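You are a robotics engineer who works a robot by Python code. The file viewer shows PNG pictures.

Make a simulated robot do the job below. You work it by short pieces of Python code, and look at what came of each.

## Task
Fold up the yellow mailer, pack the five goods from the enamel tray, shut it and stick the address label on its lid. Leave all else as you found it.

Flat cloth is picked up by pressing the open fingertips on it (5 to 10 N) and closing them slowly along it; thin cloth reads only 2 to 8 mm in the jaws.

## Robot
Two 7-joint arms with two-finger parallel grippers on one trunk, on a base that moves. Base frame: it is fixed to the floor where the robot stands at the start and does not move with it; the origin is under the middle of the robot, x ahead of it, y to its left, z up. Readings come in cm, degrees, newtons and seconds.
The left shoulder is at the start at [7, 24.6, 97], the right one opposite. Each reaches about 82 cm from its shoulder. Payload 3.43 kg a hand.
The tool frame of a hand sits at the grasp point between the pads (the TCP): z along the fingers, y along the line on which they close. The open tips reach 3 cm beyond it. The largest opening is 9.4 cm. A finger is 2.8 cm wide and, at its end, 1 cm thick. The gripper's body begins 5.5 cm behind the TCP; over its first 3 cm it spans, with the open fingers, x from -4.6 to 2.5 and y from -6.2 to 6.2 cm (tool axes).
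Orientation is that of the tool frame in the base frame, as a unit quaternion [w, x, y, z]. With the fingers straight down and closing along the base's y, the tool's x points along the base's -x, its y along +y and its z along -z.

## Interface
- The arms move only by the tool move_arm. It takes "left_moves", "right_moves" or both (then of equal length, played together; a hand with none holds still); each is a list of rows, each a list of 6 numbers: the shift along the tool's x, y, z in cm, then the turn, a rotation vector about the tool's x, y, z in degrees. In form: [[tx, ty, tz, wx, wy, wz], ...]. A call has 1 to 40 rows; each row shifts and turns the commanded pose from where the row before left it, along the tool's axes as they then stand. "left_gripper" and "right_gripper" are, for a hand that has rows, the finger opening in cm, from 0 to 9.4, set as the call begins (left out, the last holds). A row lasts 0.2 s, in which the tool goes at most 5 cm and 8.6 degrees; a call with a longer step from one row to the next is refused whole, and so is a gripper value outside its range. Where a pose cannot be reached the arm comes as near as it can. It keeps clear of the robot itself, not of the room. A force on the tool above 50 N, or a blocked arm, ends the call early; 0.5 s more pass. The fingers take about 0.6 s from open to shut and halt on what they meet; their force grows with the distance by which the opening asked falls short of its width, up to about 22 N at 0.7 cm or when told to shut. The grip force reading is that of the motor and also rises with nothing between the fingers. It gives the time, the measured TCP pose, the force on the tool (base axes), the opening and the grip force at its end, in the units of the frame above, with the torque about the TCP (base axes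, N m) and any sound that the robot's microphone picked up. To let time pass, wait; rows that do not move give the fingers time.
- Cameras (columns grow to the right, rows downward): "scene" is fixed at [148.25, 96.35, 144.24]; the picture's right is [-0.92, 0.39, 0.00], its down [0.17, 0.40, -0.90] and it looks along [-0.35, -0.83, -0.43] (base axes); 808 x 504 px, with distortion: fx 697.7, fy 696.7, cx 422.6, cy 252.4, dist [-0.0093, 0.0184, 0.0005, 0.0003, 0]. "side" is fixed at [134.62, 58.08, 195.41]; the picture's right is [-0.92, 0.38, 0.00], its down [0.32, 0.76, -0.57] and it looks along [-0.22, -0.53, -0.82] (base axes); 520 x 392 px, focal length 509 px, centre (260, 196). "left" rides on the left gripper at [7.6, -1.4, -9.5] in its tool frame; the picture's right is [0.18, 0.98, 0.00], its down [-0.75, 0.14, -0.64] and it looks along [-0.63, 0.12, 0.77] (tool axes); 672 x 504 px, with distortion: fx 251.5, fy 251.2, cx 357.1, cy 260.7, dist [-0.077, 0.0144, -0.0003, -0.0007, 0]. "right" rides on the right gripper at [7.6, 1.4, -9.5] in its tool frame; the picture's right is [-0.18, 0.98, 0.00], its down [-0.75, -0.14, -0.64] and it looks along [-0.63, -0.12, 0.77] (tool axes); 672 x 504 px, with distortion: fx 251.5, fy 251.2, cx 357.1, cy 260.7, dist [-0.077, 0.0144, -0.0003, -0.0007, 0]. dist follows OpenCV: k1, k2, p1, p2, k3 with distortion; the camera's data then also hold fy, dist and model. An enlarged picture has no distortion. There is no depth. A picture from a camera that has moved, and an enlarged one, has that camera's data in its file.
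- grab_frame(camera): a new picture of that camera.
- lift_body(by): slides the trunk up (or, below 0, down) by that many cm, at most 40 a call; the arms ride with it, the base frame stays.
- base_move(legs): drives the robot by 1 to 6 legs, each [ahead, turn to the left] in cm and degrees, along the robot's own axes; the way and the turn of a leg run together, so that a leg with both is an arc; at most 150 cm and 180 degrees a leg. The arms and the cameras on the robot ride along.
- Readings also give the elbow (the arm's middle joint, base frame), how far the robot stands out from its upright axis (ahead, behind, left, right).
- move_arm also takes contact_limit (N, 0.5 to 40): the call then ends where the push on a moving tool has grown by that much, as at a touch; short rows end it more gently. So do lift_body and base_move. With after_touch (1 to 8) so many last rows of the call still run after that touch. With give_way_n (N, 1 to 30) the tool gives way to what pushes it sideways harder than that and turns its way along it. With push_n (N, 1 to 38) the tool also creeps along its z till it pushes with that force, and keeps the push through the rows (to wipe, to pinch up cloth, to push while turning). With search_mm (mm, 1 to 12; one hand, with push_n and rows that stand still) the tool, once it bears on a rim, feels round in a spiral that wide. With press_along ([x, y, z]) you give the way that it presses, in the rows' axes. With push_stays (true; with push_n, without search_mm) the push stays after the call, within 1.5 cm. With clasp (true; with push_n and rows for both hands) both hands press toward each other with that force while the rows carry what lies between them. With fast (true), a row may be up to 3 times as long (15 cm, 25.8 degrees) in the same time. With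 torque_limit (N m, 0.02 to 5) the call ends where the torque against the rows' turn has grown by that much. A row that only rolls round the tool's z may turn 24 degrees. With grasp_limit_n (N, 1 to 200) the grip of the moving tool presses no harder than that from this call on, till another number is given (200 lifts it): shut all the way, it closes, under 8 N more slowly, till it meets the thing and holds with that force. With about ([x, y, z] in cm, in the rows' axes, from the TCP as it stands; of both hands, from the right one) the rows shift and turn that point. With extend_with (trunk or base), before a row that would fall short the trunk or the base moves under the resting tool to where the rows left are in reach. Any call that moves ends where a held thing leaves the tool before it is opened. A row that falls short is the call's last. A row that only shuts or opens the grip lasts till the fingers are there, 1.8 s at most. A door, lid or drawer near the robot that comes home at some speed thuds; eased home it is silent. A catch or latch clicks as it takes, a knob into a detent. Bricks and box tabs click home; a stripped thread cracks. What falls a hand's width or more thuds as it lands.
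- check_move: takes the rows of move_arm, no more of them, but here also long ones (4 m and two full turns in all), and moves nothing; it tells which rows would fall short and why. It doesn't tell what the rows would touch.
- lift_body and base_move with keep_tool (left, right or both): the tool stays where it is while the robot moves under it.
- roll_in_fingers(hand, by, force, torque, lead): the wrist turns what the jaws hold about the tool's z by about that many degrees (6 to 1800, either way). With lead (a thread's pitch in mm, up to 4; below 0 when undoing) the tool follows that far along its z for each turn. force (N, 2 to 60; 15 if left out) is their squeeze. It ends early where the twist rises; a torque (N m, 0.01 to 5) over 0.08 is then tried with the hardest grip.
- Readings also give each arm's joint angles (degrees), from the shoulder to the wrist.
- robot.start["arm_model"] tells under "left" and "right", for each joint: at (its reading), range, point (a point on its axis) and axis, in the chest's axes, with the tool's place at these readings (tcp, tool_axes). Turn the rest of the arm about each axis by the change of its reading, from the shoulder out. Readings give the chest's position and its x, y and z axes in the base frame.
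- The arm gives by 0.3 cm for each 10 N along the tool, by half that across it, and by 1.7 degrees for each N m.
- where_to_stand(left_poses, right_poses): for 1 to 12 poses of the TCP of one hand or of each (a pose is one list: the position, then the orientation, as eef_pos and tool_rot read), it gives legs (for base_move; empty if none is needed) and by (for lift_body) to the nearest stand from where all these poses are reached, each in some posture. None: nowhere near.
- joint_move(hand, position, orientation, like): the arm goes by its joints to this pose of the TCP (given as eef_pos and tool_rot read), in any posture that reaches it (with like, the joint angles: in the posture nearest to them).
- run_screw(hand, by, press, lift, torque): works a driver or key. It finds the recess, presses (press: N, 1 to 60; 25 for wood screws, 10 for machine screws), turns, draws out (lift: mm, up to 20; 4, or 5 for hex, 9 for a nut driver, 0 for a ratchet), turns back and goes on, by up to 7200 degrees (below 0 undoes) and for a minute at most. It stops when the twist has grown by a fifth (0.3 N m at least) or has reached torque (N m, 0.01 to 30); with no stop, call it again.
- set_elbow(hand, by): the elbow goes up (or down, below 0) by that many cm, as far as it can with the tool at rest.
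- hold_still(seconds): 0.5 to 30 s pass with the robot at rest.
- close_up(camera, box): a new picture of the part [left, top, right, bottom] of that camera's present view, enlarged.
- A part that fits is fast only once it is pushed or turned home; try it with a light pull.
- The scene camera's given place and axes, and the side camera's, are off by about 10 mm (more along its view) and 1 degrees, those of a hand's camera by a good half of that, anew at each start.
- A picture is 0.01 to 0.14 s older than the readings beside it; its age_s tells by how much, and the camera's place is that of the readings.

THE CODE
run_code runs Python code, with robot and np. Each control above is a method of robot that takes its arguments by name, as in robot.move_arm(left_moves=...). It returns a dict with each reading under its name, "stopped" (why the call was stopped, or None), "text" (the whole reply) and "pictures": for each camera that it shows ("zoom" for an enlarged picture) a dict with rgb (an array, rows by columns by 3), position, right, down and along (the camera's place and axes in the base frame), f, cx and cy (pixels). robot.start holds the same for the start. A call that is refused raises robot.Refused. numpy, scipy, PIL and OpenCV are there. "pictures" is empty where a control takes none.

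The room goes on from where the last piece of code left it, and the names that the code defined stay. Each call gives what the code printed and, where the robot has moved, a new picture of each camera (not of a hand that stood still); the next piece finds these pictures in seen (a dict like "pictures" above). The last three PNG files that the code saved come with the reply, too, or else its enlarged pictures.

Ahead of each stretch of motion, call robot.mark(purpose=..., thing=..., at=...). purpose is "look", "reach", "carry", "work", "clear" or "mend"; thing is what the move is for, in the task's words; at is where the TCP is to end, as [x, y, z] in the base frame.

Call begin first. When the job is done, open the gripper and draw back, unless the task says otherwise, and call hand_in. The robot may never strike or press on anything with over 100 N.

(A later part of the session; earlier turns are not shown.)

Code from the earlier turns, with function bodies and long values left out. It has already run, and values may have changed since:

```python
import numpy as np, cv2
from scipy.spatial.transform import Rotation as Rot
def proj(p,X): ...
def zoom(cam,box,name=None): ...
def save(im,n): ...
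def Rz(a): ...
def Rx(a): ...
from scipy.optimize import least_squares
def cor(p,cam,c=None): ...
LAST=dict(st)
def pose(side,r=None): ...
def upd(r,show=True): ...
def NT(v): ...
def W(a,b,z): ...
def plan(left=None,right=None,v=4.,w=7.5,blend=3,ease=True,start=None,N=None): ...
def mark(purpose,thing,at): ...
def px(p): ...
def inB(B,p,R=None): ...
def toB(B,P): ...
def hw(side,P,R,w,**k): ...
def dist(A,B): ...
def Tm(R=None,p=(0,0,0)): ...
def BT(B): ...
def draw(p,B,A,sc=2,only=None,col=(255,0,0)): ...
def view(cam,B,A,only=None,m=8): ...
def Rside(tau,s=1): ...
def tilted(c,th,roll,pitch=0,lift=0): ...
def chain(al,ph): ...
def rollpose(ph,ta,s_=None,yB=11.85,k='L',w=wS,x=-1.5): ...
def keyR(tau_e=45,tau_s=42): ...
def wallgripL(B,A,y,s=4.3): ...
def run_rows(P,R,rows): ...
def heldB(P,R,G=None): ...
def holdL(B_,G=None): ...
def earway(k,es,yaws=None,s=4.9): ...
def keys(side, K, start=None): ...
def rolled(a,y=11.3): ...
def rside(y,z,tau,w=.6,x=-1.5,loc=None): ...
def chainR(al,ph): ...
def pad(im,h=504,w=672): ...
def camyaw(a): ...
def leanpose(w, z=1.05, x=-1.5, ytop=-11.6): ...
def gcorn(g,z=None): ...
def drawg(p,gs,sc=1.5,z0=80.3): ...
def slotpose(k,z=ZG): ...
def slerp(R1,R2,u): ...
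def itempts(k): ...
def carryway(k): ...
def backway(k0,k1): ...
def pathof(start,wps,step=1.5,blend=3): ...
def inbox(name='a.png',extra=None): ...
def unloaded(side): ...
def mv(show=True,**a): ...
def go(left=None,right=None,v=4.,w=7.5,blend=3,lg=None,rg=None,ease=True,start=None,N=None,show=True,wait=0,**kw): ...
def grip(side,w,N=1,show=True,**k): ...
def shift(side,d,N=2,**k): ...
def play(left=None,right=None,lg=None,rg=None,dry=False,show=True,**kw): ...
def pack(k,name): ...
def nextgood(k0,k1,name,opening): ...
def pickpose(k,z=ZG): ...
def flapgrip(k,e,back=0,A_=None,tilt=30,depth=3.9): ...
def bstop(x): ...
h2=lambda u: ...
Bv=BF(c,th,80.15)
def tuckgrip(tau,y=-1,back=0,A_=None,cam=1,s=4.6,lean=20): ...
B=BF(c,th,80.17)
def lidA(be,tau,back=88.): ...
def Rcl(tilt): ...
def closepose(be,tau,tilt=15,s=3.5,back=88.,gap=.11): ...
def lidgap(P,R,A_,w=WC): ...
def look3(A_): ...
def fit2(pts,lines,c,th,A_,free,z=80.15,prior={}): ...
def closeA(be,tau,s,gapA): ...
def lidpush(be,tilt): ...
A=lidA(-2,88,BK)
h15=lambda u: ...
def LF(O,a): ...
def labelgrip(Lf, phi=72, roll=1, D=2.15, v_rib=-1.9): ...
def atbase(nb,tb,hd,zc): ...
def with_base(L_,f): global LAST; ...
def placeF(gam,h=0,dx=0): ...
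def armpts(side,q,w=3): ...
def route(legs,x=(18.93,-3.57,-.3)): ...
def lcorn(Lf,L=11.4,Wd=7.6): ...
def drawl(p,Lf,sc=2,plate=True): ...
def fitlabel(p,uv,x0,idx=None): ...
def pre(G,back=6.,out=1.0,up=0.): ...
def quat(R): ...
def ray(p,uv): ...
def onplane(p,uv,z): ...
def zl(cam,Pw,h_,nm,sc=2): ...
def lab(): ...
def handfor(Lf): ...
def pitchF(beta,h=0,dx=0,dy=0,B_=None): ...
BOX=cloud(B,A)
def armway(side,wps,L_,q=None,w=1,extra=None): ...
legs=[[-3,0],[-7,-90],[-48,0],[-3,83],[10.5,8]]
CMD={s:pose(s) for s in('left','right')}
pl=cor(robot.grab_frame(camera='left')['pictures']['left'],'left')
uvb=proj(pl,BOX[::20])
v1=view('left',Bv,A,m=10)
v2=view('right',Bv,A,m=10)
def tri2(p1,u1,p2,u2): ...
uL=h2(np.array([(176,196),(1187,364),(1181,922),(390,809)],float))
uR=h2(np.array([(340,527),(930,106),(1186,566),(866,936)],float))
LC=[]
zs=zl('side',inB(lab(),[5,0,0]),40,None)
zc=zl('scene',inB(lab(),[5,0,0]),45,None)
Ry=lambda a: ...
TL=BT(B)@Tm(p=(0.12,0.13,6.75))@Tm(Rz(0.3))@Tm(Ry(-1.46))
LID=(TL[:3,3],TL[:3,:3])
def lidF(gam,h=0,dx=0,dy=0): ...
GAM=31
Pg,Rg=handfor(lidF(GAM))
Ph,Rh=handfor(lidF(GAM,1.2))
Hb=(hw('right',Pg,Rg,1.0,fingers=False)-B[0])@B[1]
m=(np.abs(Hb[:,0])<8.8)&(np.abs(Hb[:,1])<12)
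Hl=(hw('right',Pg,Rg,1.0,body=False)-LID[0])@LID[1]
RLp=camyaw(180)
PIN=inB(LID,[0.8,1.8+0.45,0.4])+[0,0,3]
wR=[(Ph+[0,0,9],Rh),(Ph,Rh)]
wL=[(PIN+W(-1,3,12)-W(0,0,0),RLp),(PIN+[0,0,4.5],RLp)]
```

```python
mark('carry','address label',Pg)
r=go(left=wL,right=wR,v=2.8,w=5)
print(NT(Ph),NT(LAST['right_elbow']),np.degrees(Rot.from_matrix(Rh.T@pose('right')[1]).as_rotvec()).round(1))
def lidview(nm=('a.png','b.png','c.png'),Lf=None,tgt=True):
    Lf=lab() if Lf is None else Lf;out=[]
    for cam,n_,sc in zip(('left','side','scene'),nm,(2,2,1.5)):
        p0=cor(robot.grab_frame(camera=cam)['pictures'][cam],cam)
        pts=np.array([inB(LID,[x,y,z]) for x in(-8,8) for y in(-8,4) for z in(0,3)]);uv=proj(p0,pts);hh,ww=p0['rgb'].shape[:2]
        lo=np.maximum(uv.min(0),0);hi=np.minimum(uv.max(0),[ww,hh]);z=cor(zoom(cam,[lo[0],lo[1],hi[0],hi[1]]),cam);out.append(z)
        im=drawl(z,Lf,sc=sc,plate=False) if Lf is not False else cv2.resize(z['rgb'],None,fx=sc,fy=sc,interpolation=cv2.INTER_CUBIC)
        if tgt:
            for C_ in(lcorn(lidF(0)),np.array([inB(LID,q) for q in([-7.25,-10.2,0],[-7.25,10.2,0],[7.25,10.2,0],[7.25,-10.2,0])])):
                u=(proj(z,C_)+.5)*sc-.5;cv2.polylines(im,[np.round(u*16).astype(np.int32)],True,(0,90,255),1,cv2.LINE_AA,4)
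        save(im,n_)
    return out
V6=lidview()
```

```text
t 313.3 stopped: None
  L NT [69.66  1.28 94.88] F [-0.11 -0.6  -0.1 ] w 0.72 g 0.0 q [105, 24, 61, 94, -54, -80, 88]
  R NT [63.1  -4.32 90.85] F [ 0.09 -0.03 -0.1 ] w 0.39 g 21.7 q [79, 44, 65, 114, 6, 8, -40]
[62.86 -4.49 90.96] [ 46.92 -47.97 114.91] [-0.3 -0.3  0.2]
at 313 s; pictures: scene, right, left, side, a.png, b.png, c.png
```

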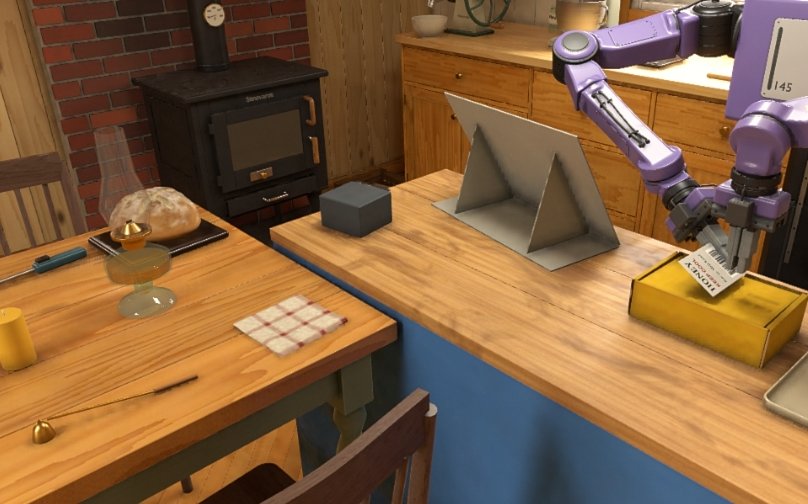

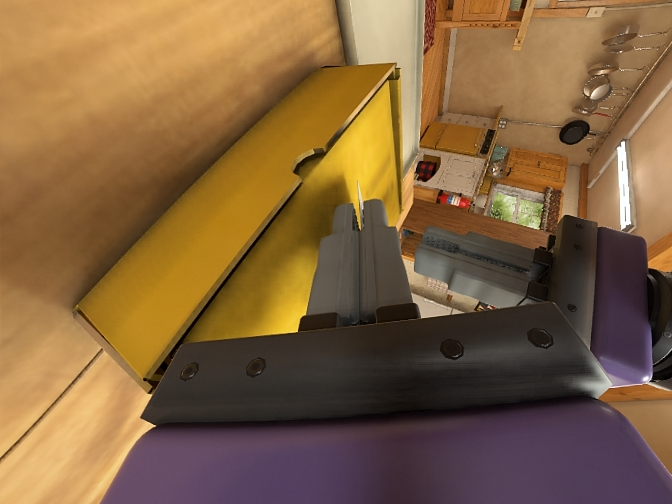

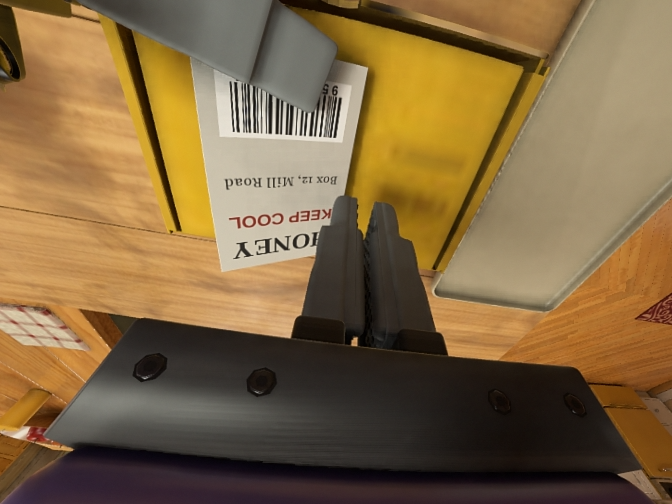

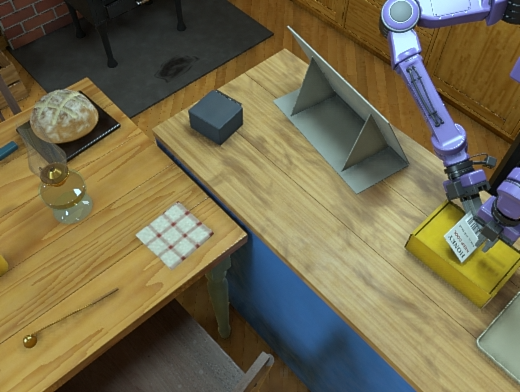

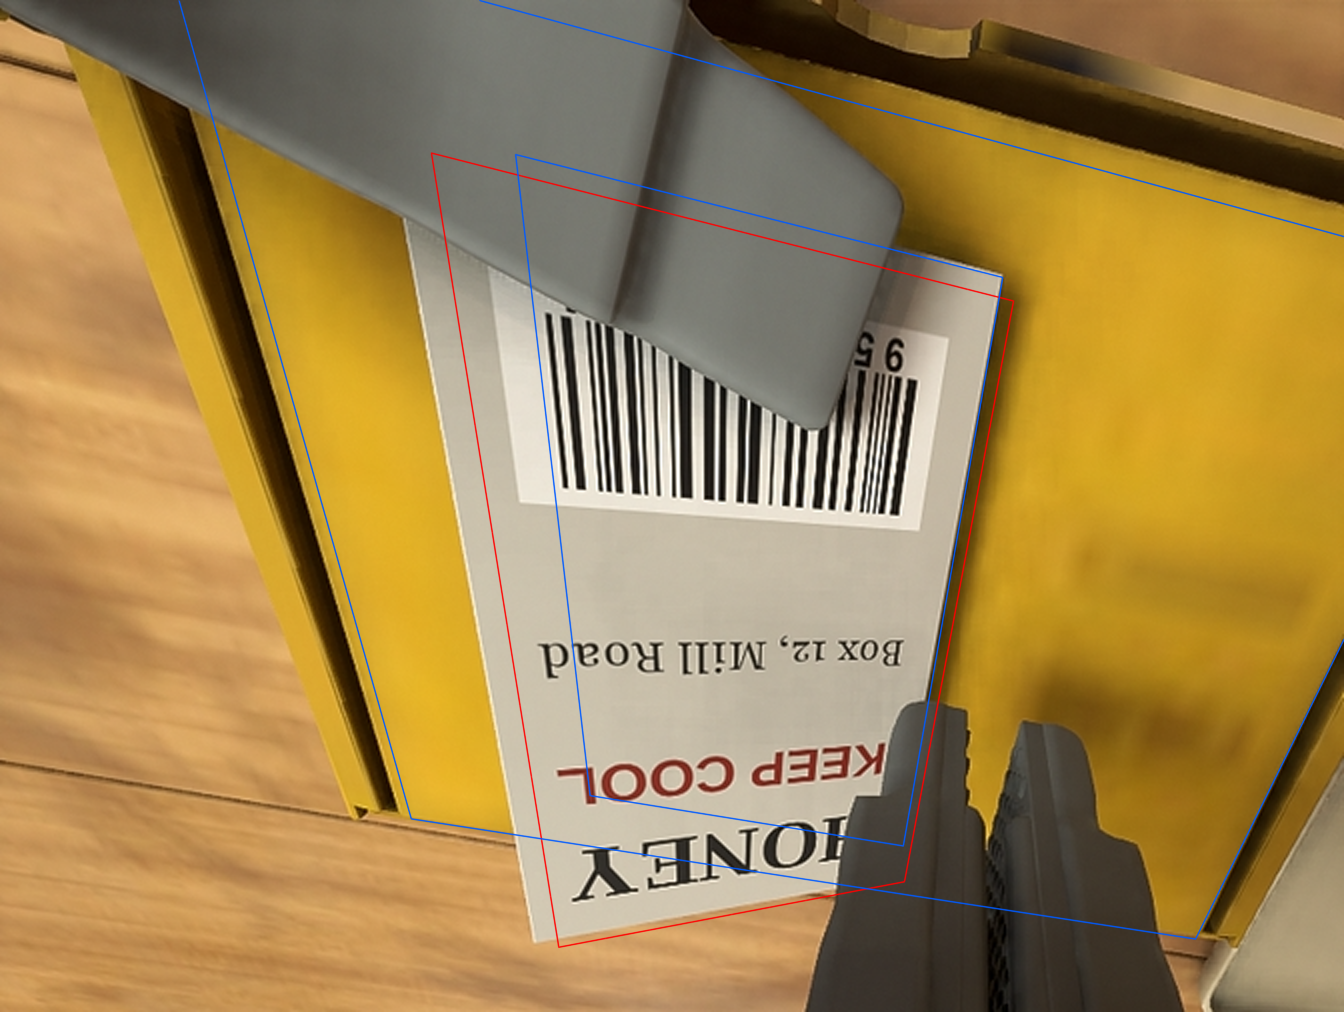

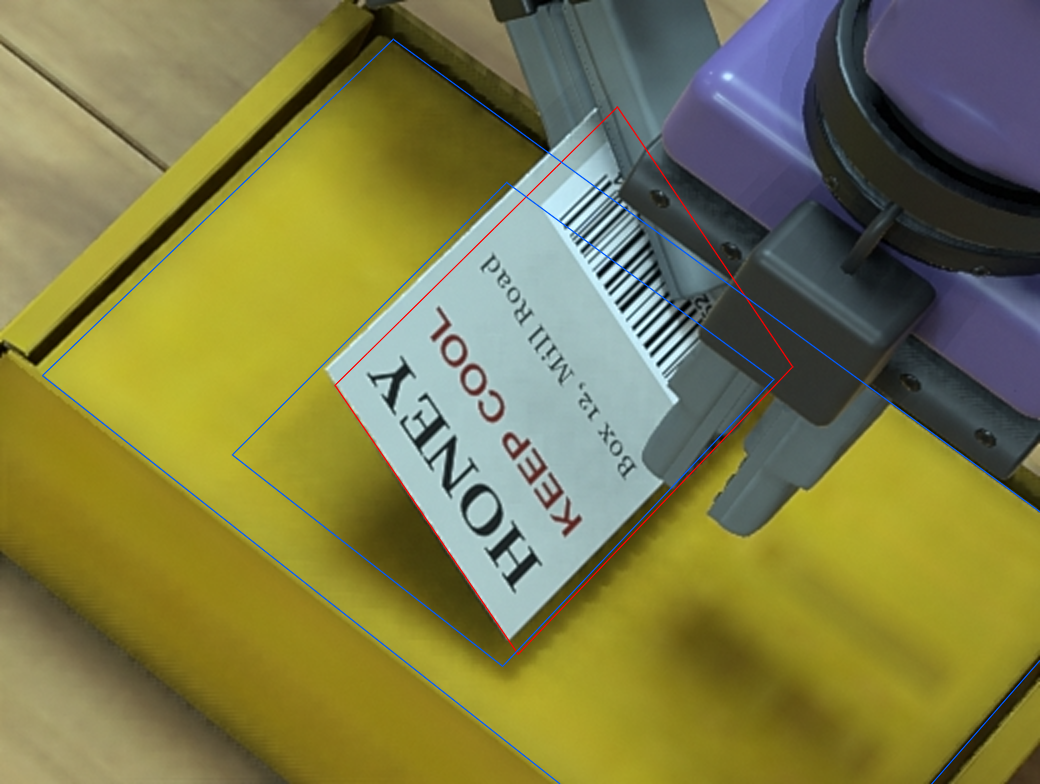

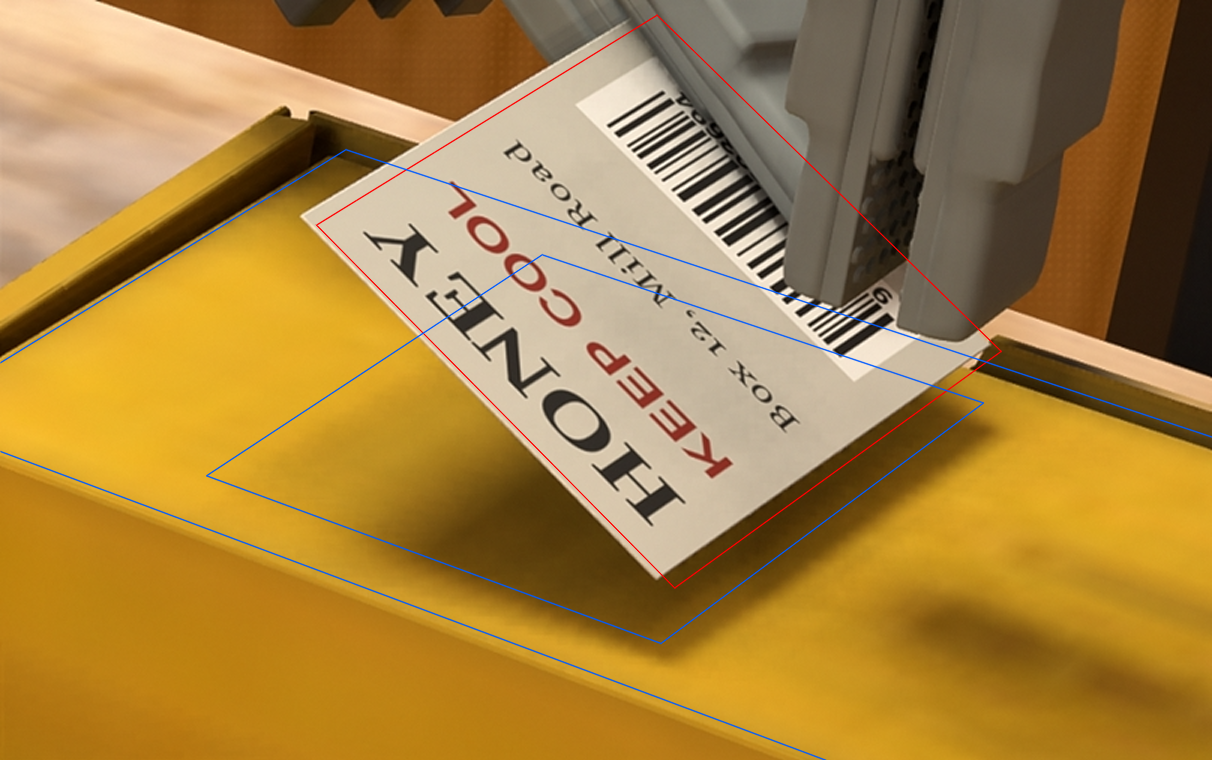

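```python
def px(u,sc): return (np.array(u,float)+.5)/sc-.5
def linedist(p,A_,B_,u):
    a_,b_=proj(p,np.array([A_,B_]));t_=(b_-a_)/np.linalg.norm(b_-a_);d_=u-a_;return t_[0]*d_[1]-t_[1]*d_[0]
LIDC=np.array([inB(LID,q) for q in([-7.25,-10.2,0],[-7.25,10.2,0],[7.25,10.2,0],[7.25,-10.2,0])])
obs_l=[(0,1,(1002,275),2),(0,3,(535,943),2),(1,3,(326,368),2),(1,2,(510,638),2),(2,3,(301,215),1.5),(2,2,(657,577),1.5)]
edge_l=[(0,0,3,(405,218),2),(0,1,2,(928,700),2),(1,0,3,(597,108),2),(1,1,2,(662,487),2),(2,0,3,(628,22),1.5),(2,1,2,(985,350),1.5)]
obs_d=[(0,3,(397,812),2),(0,2,(1205,935),2),(1,0,(385,34),2),(1,3,(35,362),2),(2,0,(338,150),1.5)]
edge_d=[(0,0,1,(722,38),2),(0,0,1,(1344,203),2),(0,0,3,(190,110),2),(1,1,2,(1030,665),2),(2,0,1,(1210,447),1.5),(2,2,3,(800,757),1.5),(2,2,3,(5,456),1.5),(2,0,3,(5,352),1.5)]
def res(x):
    Vs=[dict(v,position=v['position']+x[6+3*i:9+3*i]) for i,v in enumerate(V6)]
    O,R=lab();Lf=(O+x[:3],Rot.from_rotvec(x[3:6]/50).as_matrix()@R);C_=lcorn(Lf);o=[]
    for CC,ob,ed in((C_,obs_l,edge_l),(LIDC,obs_d,edge_d)):
        for i,k,u,sc in ob:o+=list(proj(Vs[i],CC[k][None])[0]-px(u,sc))
        for i,k,j,u,sc in ed:o.append(linedist(Vs[i],CC[k],CC[j],px(u,sc)))
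    return np.r_[o,x[6:]*3]
s=least_squares(res,np.zeros(15));print(s.fun.round(1));x=s.x
O,R=lab();Lfit=(O+x[:3],Rot.from_rotvec(x[3:6]/50).as_matrix()@R)
print('cam shifts',[NT(x[6+3*i:9+3*i]) for i in range(3)])
print('model',np.round([toB(LID,q) for q in lcorn(lab())],2));print('fit',np.round([toB(LID,q) for q in lcorn(Lfit)],2))
print('target',np.round([toB(LID,q) for q in lcorn(lidF(GAM))],2))
```

```text
[ 0.9 -0.7 -0.7  1.1  0.6  0.3  0.3  1.  -0.5  0.1 -0.   0.   1.  -0.2 -0.9 -1.5  0.2 -0.5  0.2  0.6 -3.6  0.6  1.6 -1.5  0.6  2.9 -1.1  0.9  2.1 -1.8  0.1
 -1.5  3.4 -0.5  1.5  2.   0.7  0.6 -0.8 -0.7  0.2 -1.1 -0.2  0.4  0.3]
cam shifts [array([ 0.3 ,  0.1 , -0.25]), array([-0.18,  0.15, -0.38]), array([-0.01,  0.15,  0.09])]
model [[-5.47 -4.55  5.03]
 [-5.44  1.99  1.16]
 [ 5.96  1.94  1.17]
 [ 5.93 -4.6   5.05]]
fit [[-5.52 -4.69  5.  ]
 [-5.43  1.87  1.16]
 [ 5.97  1.81  1.34]
 [ 5.87 -4.75  5.18]]
target [[-5.7  -4.71  3.95]
 [-5.7   1.8   0.04]
 [ 5.7   1.8   0.04]
 [ 5.7  -4.71  3.95]]
at 313 s; pictures: none, as the robot has not moved
```

```python
P,R=pose('right');LH0=(R.T@(Lfit[0]-P),R.T@Lfit[1])
Pg,Rg=handfor(lidF(GAM,0.03));print(NT(Pg),np.degrees(Rot.from_matrix(R.T@Rg).as_rotvec()).round(1))
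PIN=inB(LID,[0.7,2.15,0.45])+[0,0,3]
CMD={s:pose(s) for s in('left','right')}
mark('carry','address label',Pg)
r=go(left=[(PIN+[0,0,1.0],RLp)],right=[(Pg,Rg)],N=5)
print(LAST['right_wrist_torque']);print(np.round([toB(LID,q) for q in lcorn(lab())],2),toB(LID,pose('left')[0]).round(2))
V7=lidview(tgt=False)
```

```text
[62.93 -4.36 89.82] [0.8 0.7 0.4]
t 314.7 stopped: None
  L NT [69.44  0.74 91.23] F [-0.04 -0.41 -0.8 ] w 0.72 g 0.1 q [101, 23, 60, 92, -59, -76, 88]
  R NT [62.78 -4.54 90.03] F [-0.43  0.58  0.6 ] w 0.39 g 22.1 q [80, 43, 64, 114, 6, 8, -40]
[-0.03, 0.0, -0.04]
[[-5.83 -4.89  4.21]
 [-5.85  1.61  0.26]
 [ 5.55  1.62  0.24]
 [ 5.57 -4.88  4.19]] [0.67 2.03 4.29]
at 315 s; pictures: scene, right, left, side, a.png, b.png, c.png
```

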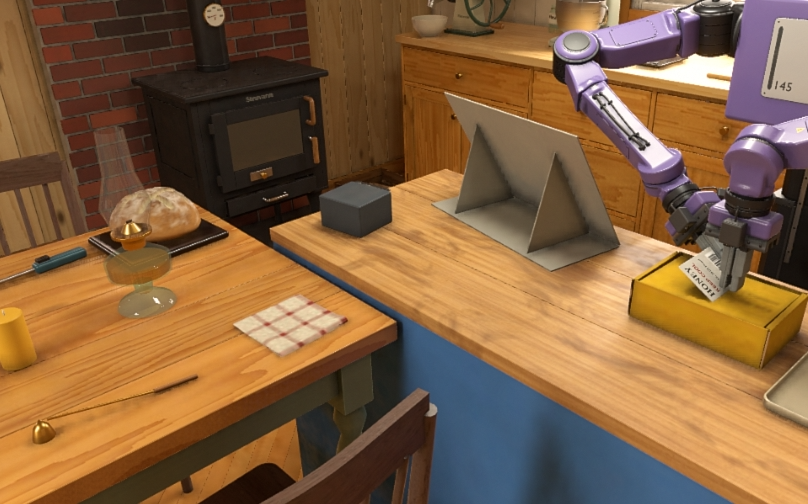

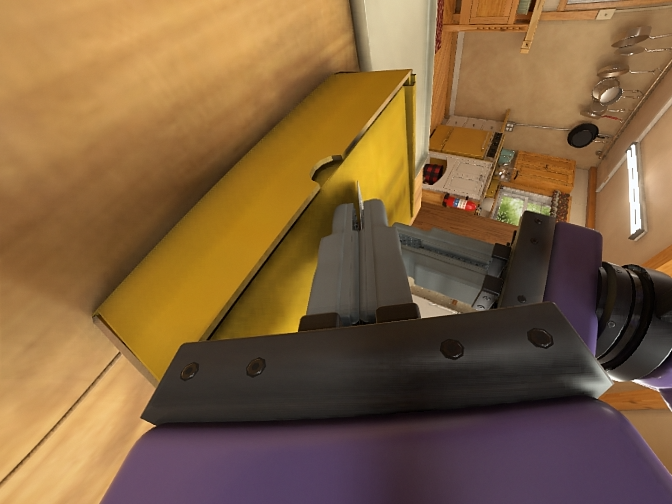

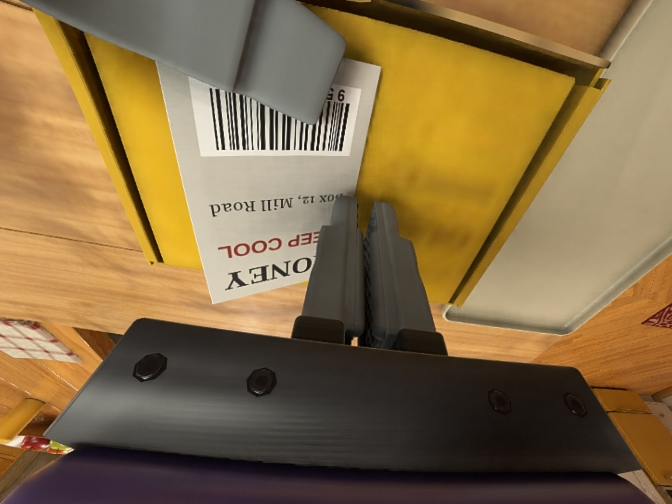

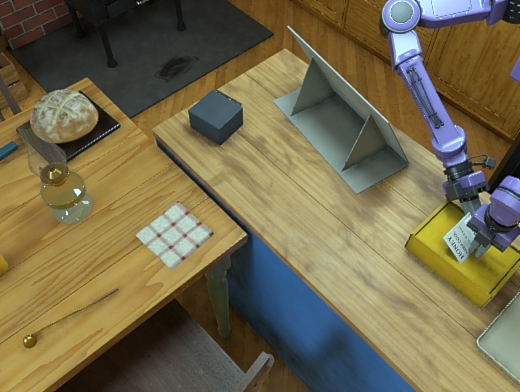

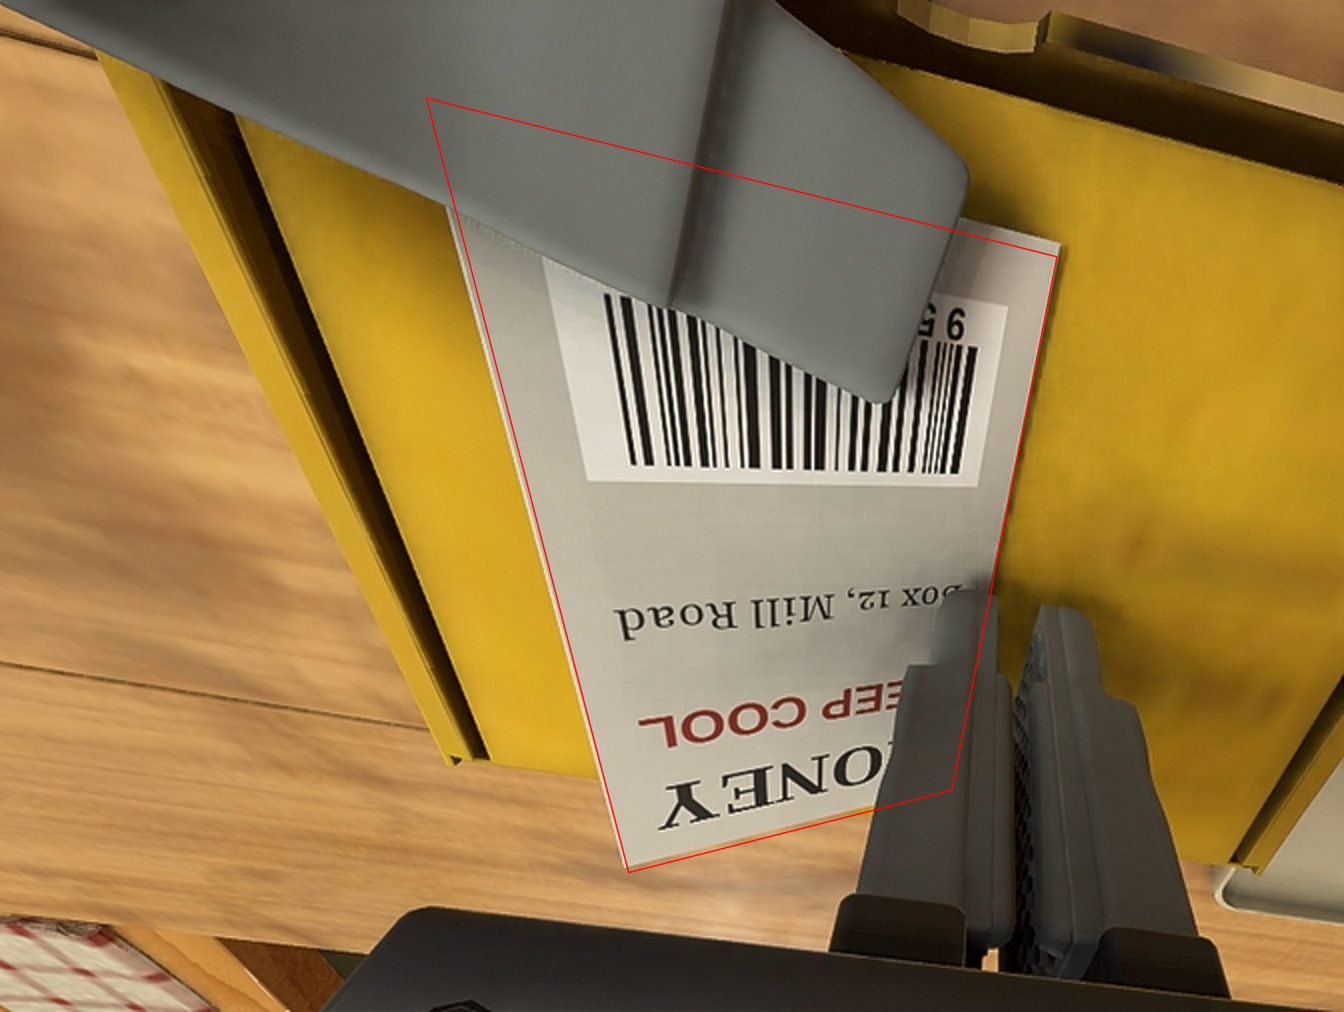

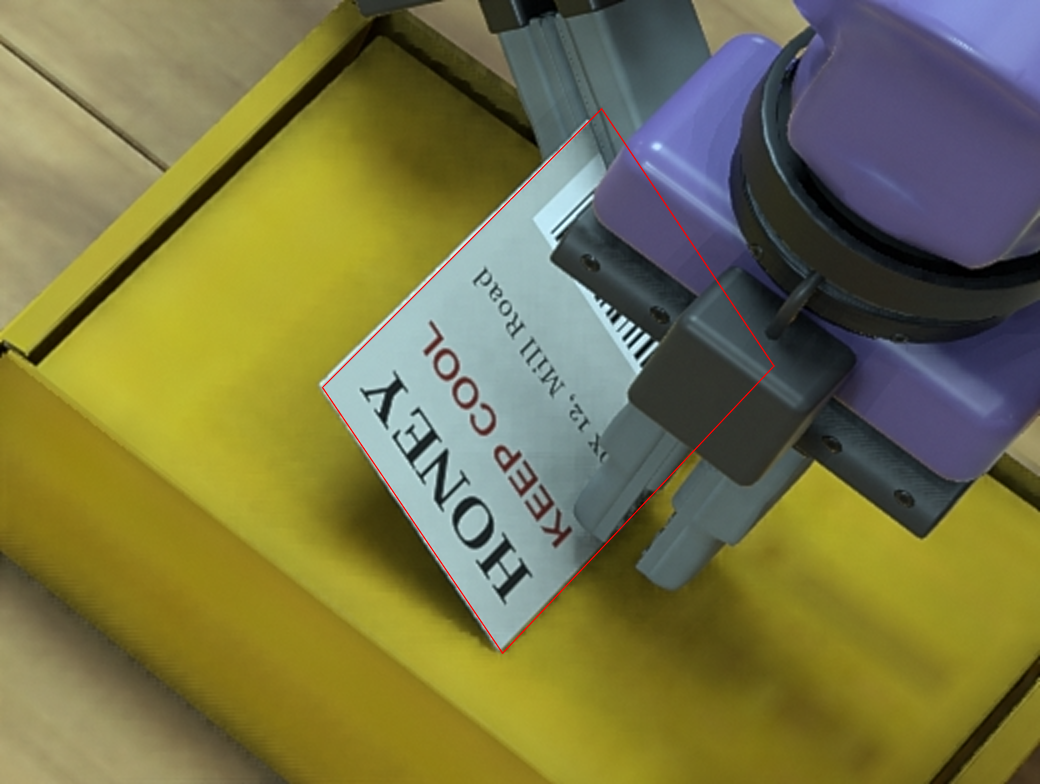

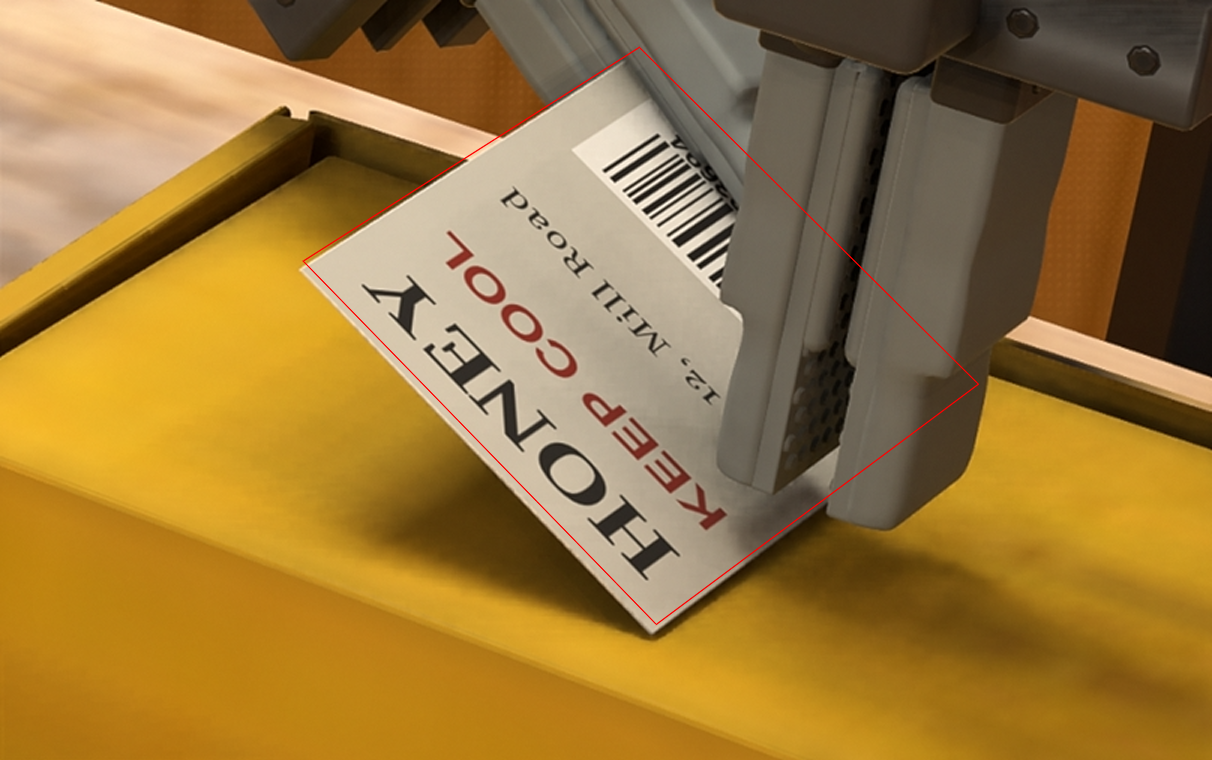

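```python
P,R=pose('left');d=R.T@(LID[1][:,1]*0.15)
mark('work','address label',PIN)
r=mv(left_moves=[[float(d[0]),float(d[1]),0,0,0,0]]+[[0]*6]*6,push_n=3,push_stays=True)
print(toB(LID,pose('left')[0]).round(2),LAST['left_wrist_torque'])
V8=lidview(tgt=False)
```

```text
t 316.4 stopped: None
  L NT [69.46  0.84 90.63] F [0.68 0.71 1.4 ] w 0.72 g 0.1 q [100, 22, 60, 92, -60, -75, 87]
  R NT [62.79 -4.56 90.01] F [ 0.45 -0.8  -0.1 ] w 0.39 g 21.9 q [80, 43, 64, 114, 6, 8, -40]
  ! left_mean force: [0.16, 0.06, -0.16]
  ! left_still pressing with: 3
  ! right_mean force: [-0.26, 0.1, 0.05]
[0.67 2.13 3.69] [-0.02, 0.02, -0.02]
at 316 s; pictures: scene, left, side, a.png, b.png, c.png
```

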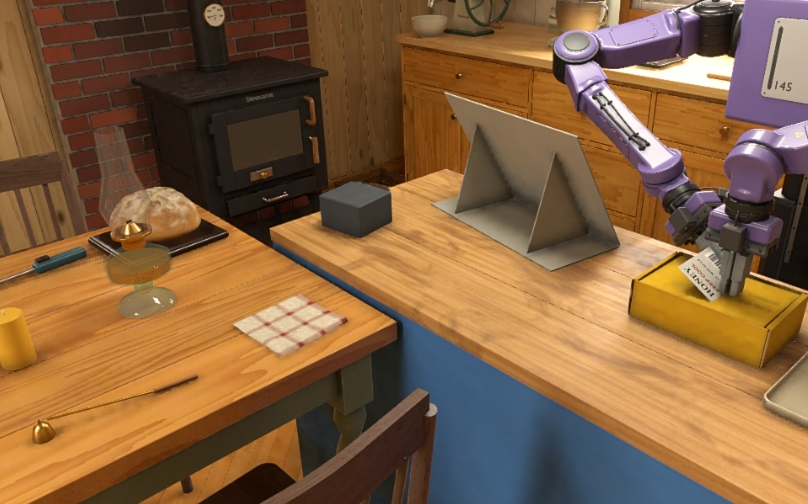

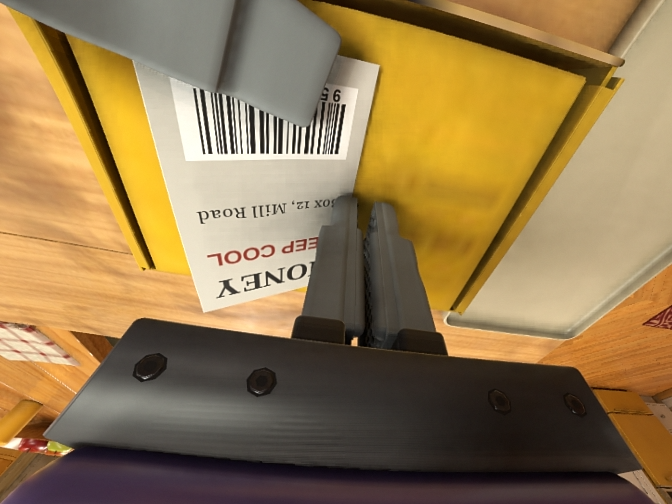

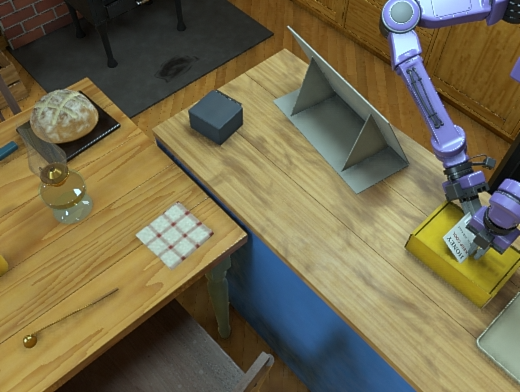

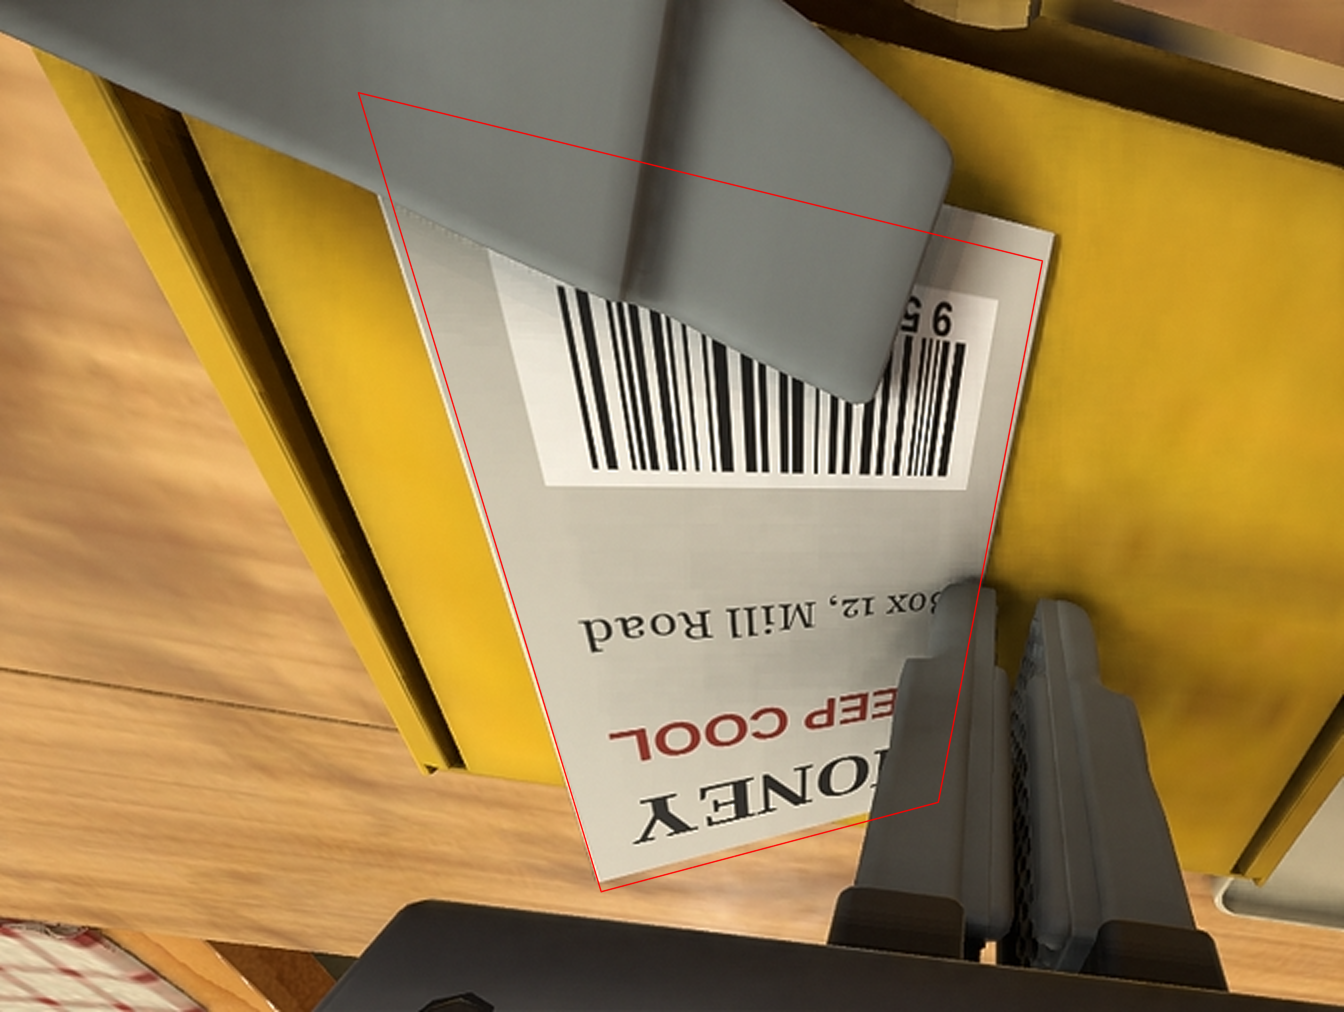

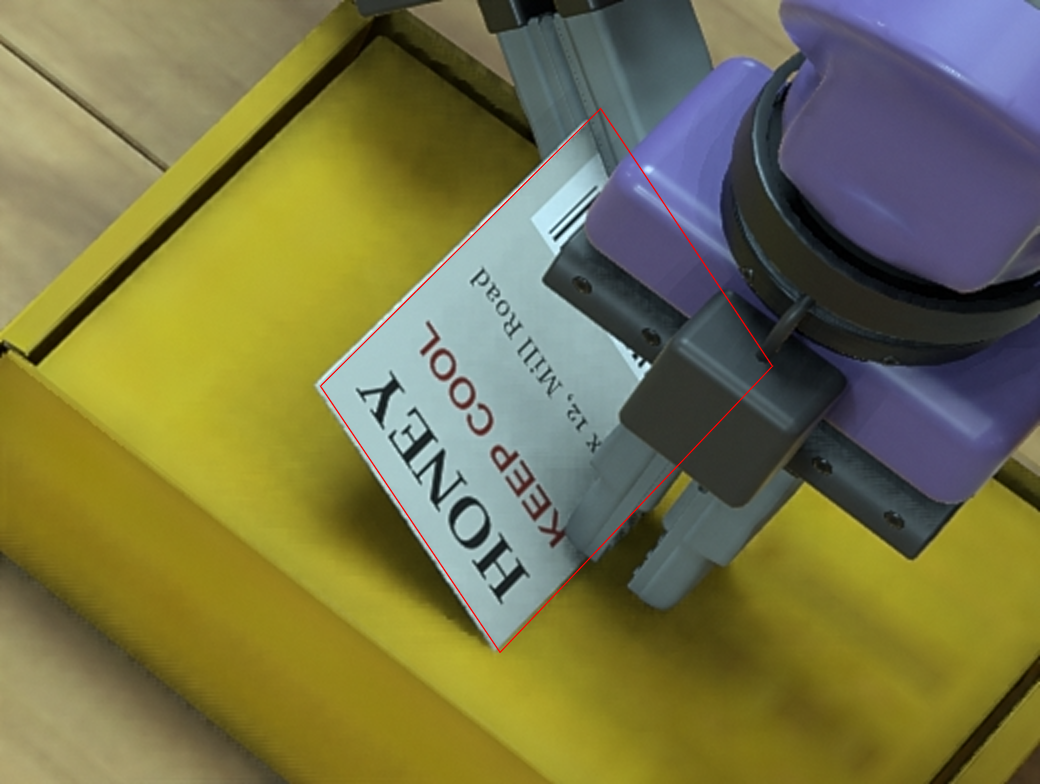

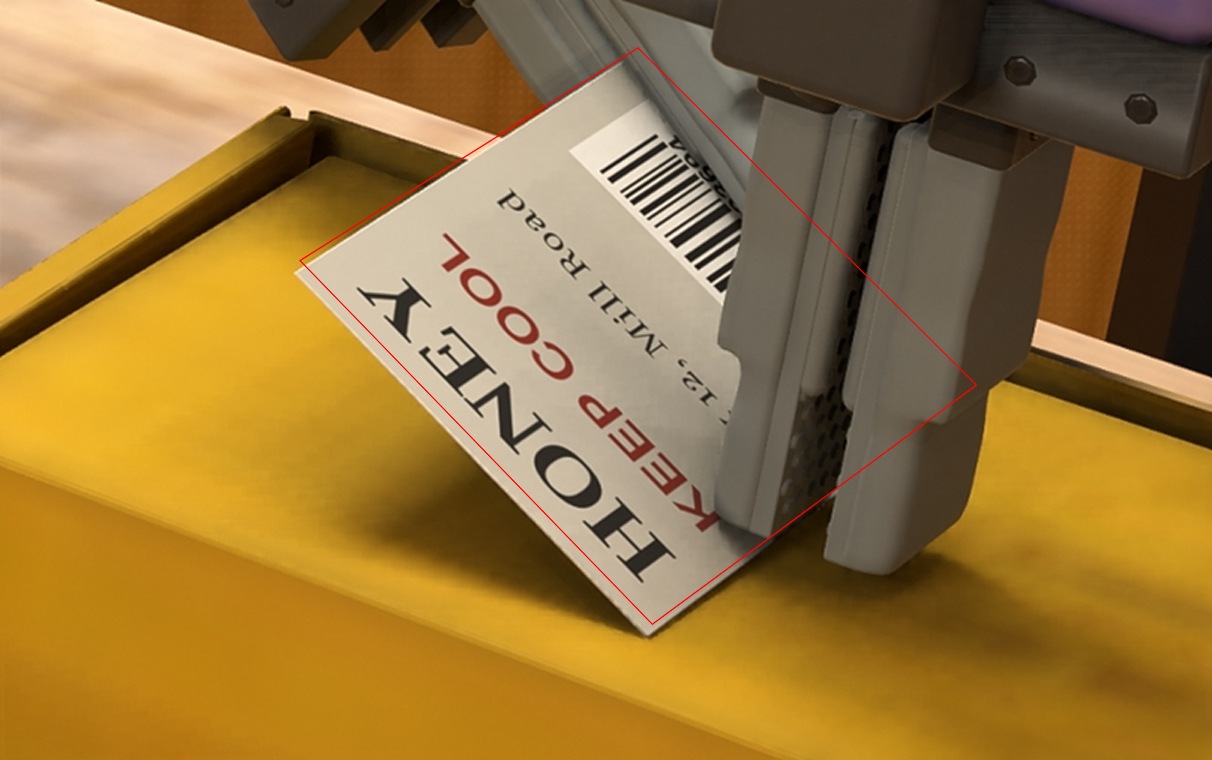

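```python
Lh=lab();dW=Lh[1]@np.array([-0.48,-0.877,0]);Pc,Rc=CMD['right']
o=armway('right',[(Pc+dW*6.5,Rc)],LAST);print([round(k[2],1) for k in o])
mark('clear','address label',Pc+dW*6.5)
r=grip('right',1.0,N=5)
print(toB(LID,pose('left')[0]).round(2))
V9=lidview(tgt=False)
```

```text
[6.9, 6.9, 7.0, 7.3]
t 317.7 stopped: None
  L NT [69.54  0.87 90.49] F [-0.73  0.05  2.4 ] w 0.72 g 0.1 q [100, 22, 60, 92, -60, -75, 87]
  R NT [62.8  -4.46 89.92] F [-0.54  1.15 -0.4 ] w 0.97 g 0.5 q [80, 43, 64, 114, 6, 8, -40]
  ! left_mean force: [-0.35, 0.29, 1.47]
  ! left_still pressing with: 3
  ! right_mean force: [0.02, -0.24, -0.35]
[0.75 2.15 3.55]
at 318 s; pictures: scene, right, side, a.png, b.png, c.png
```

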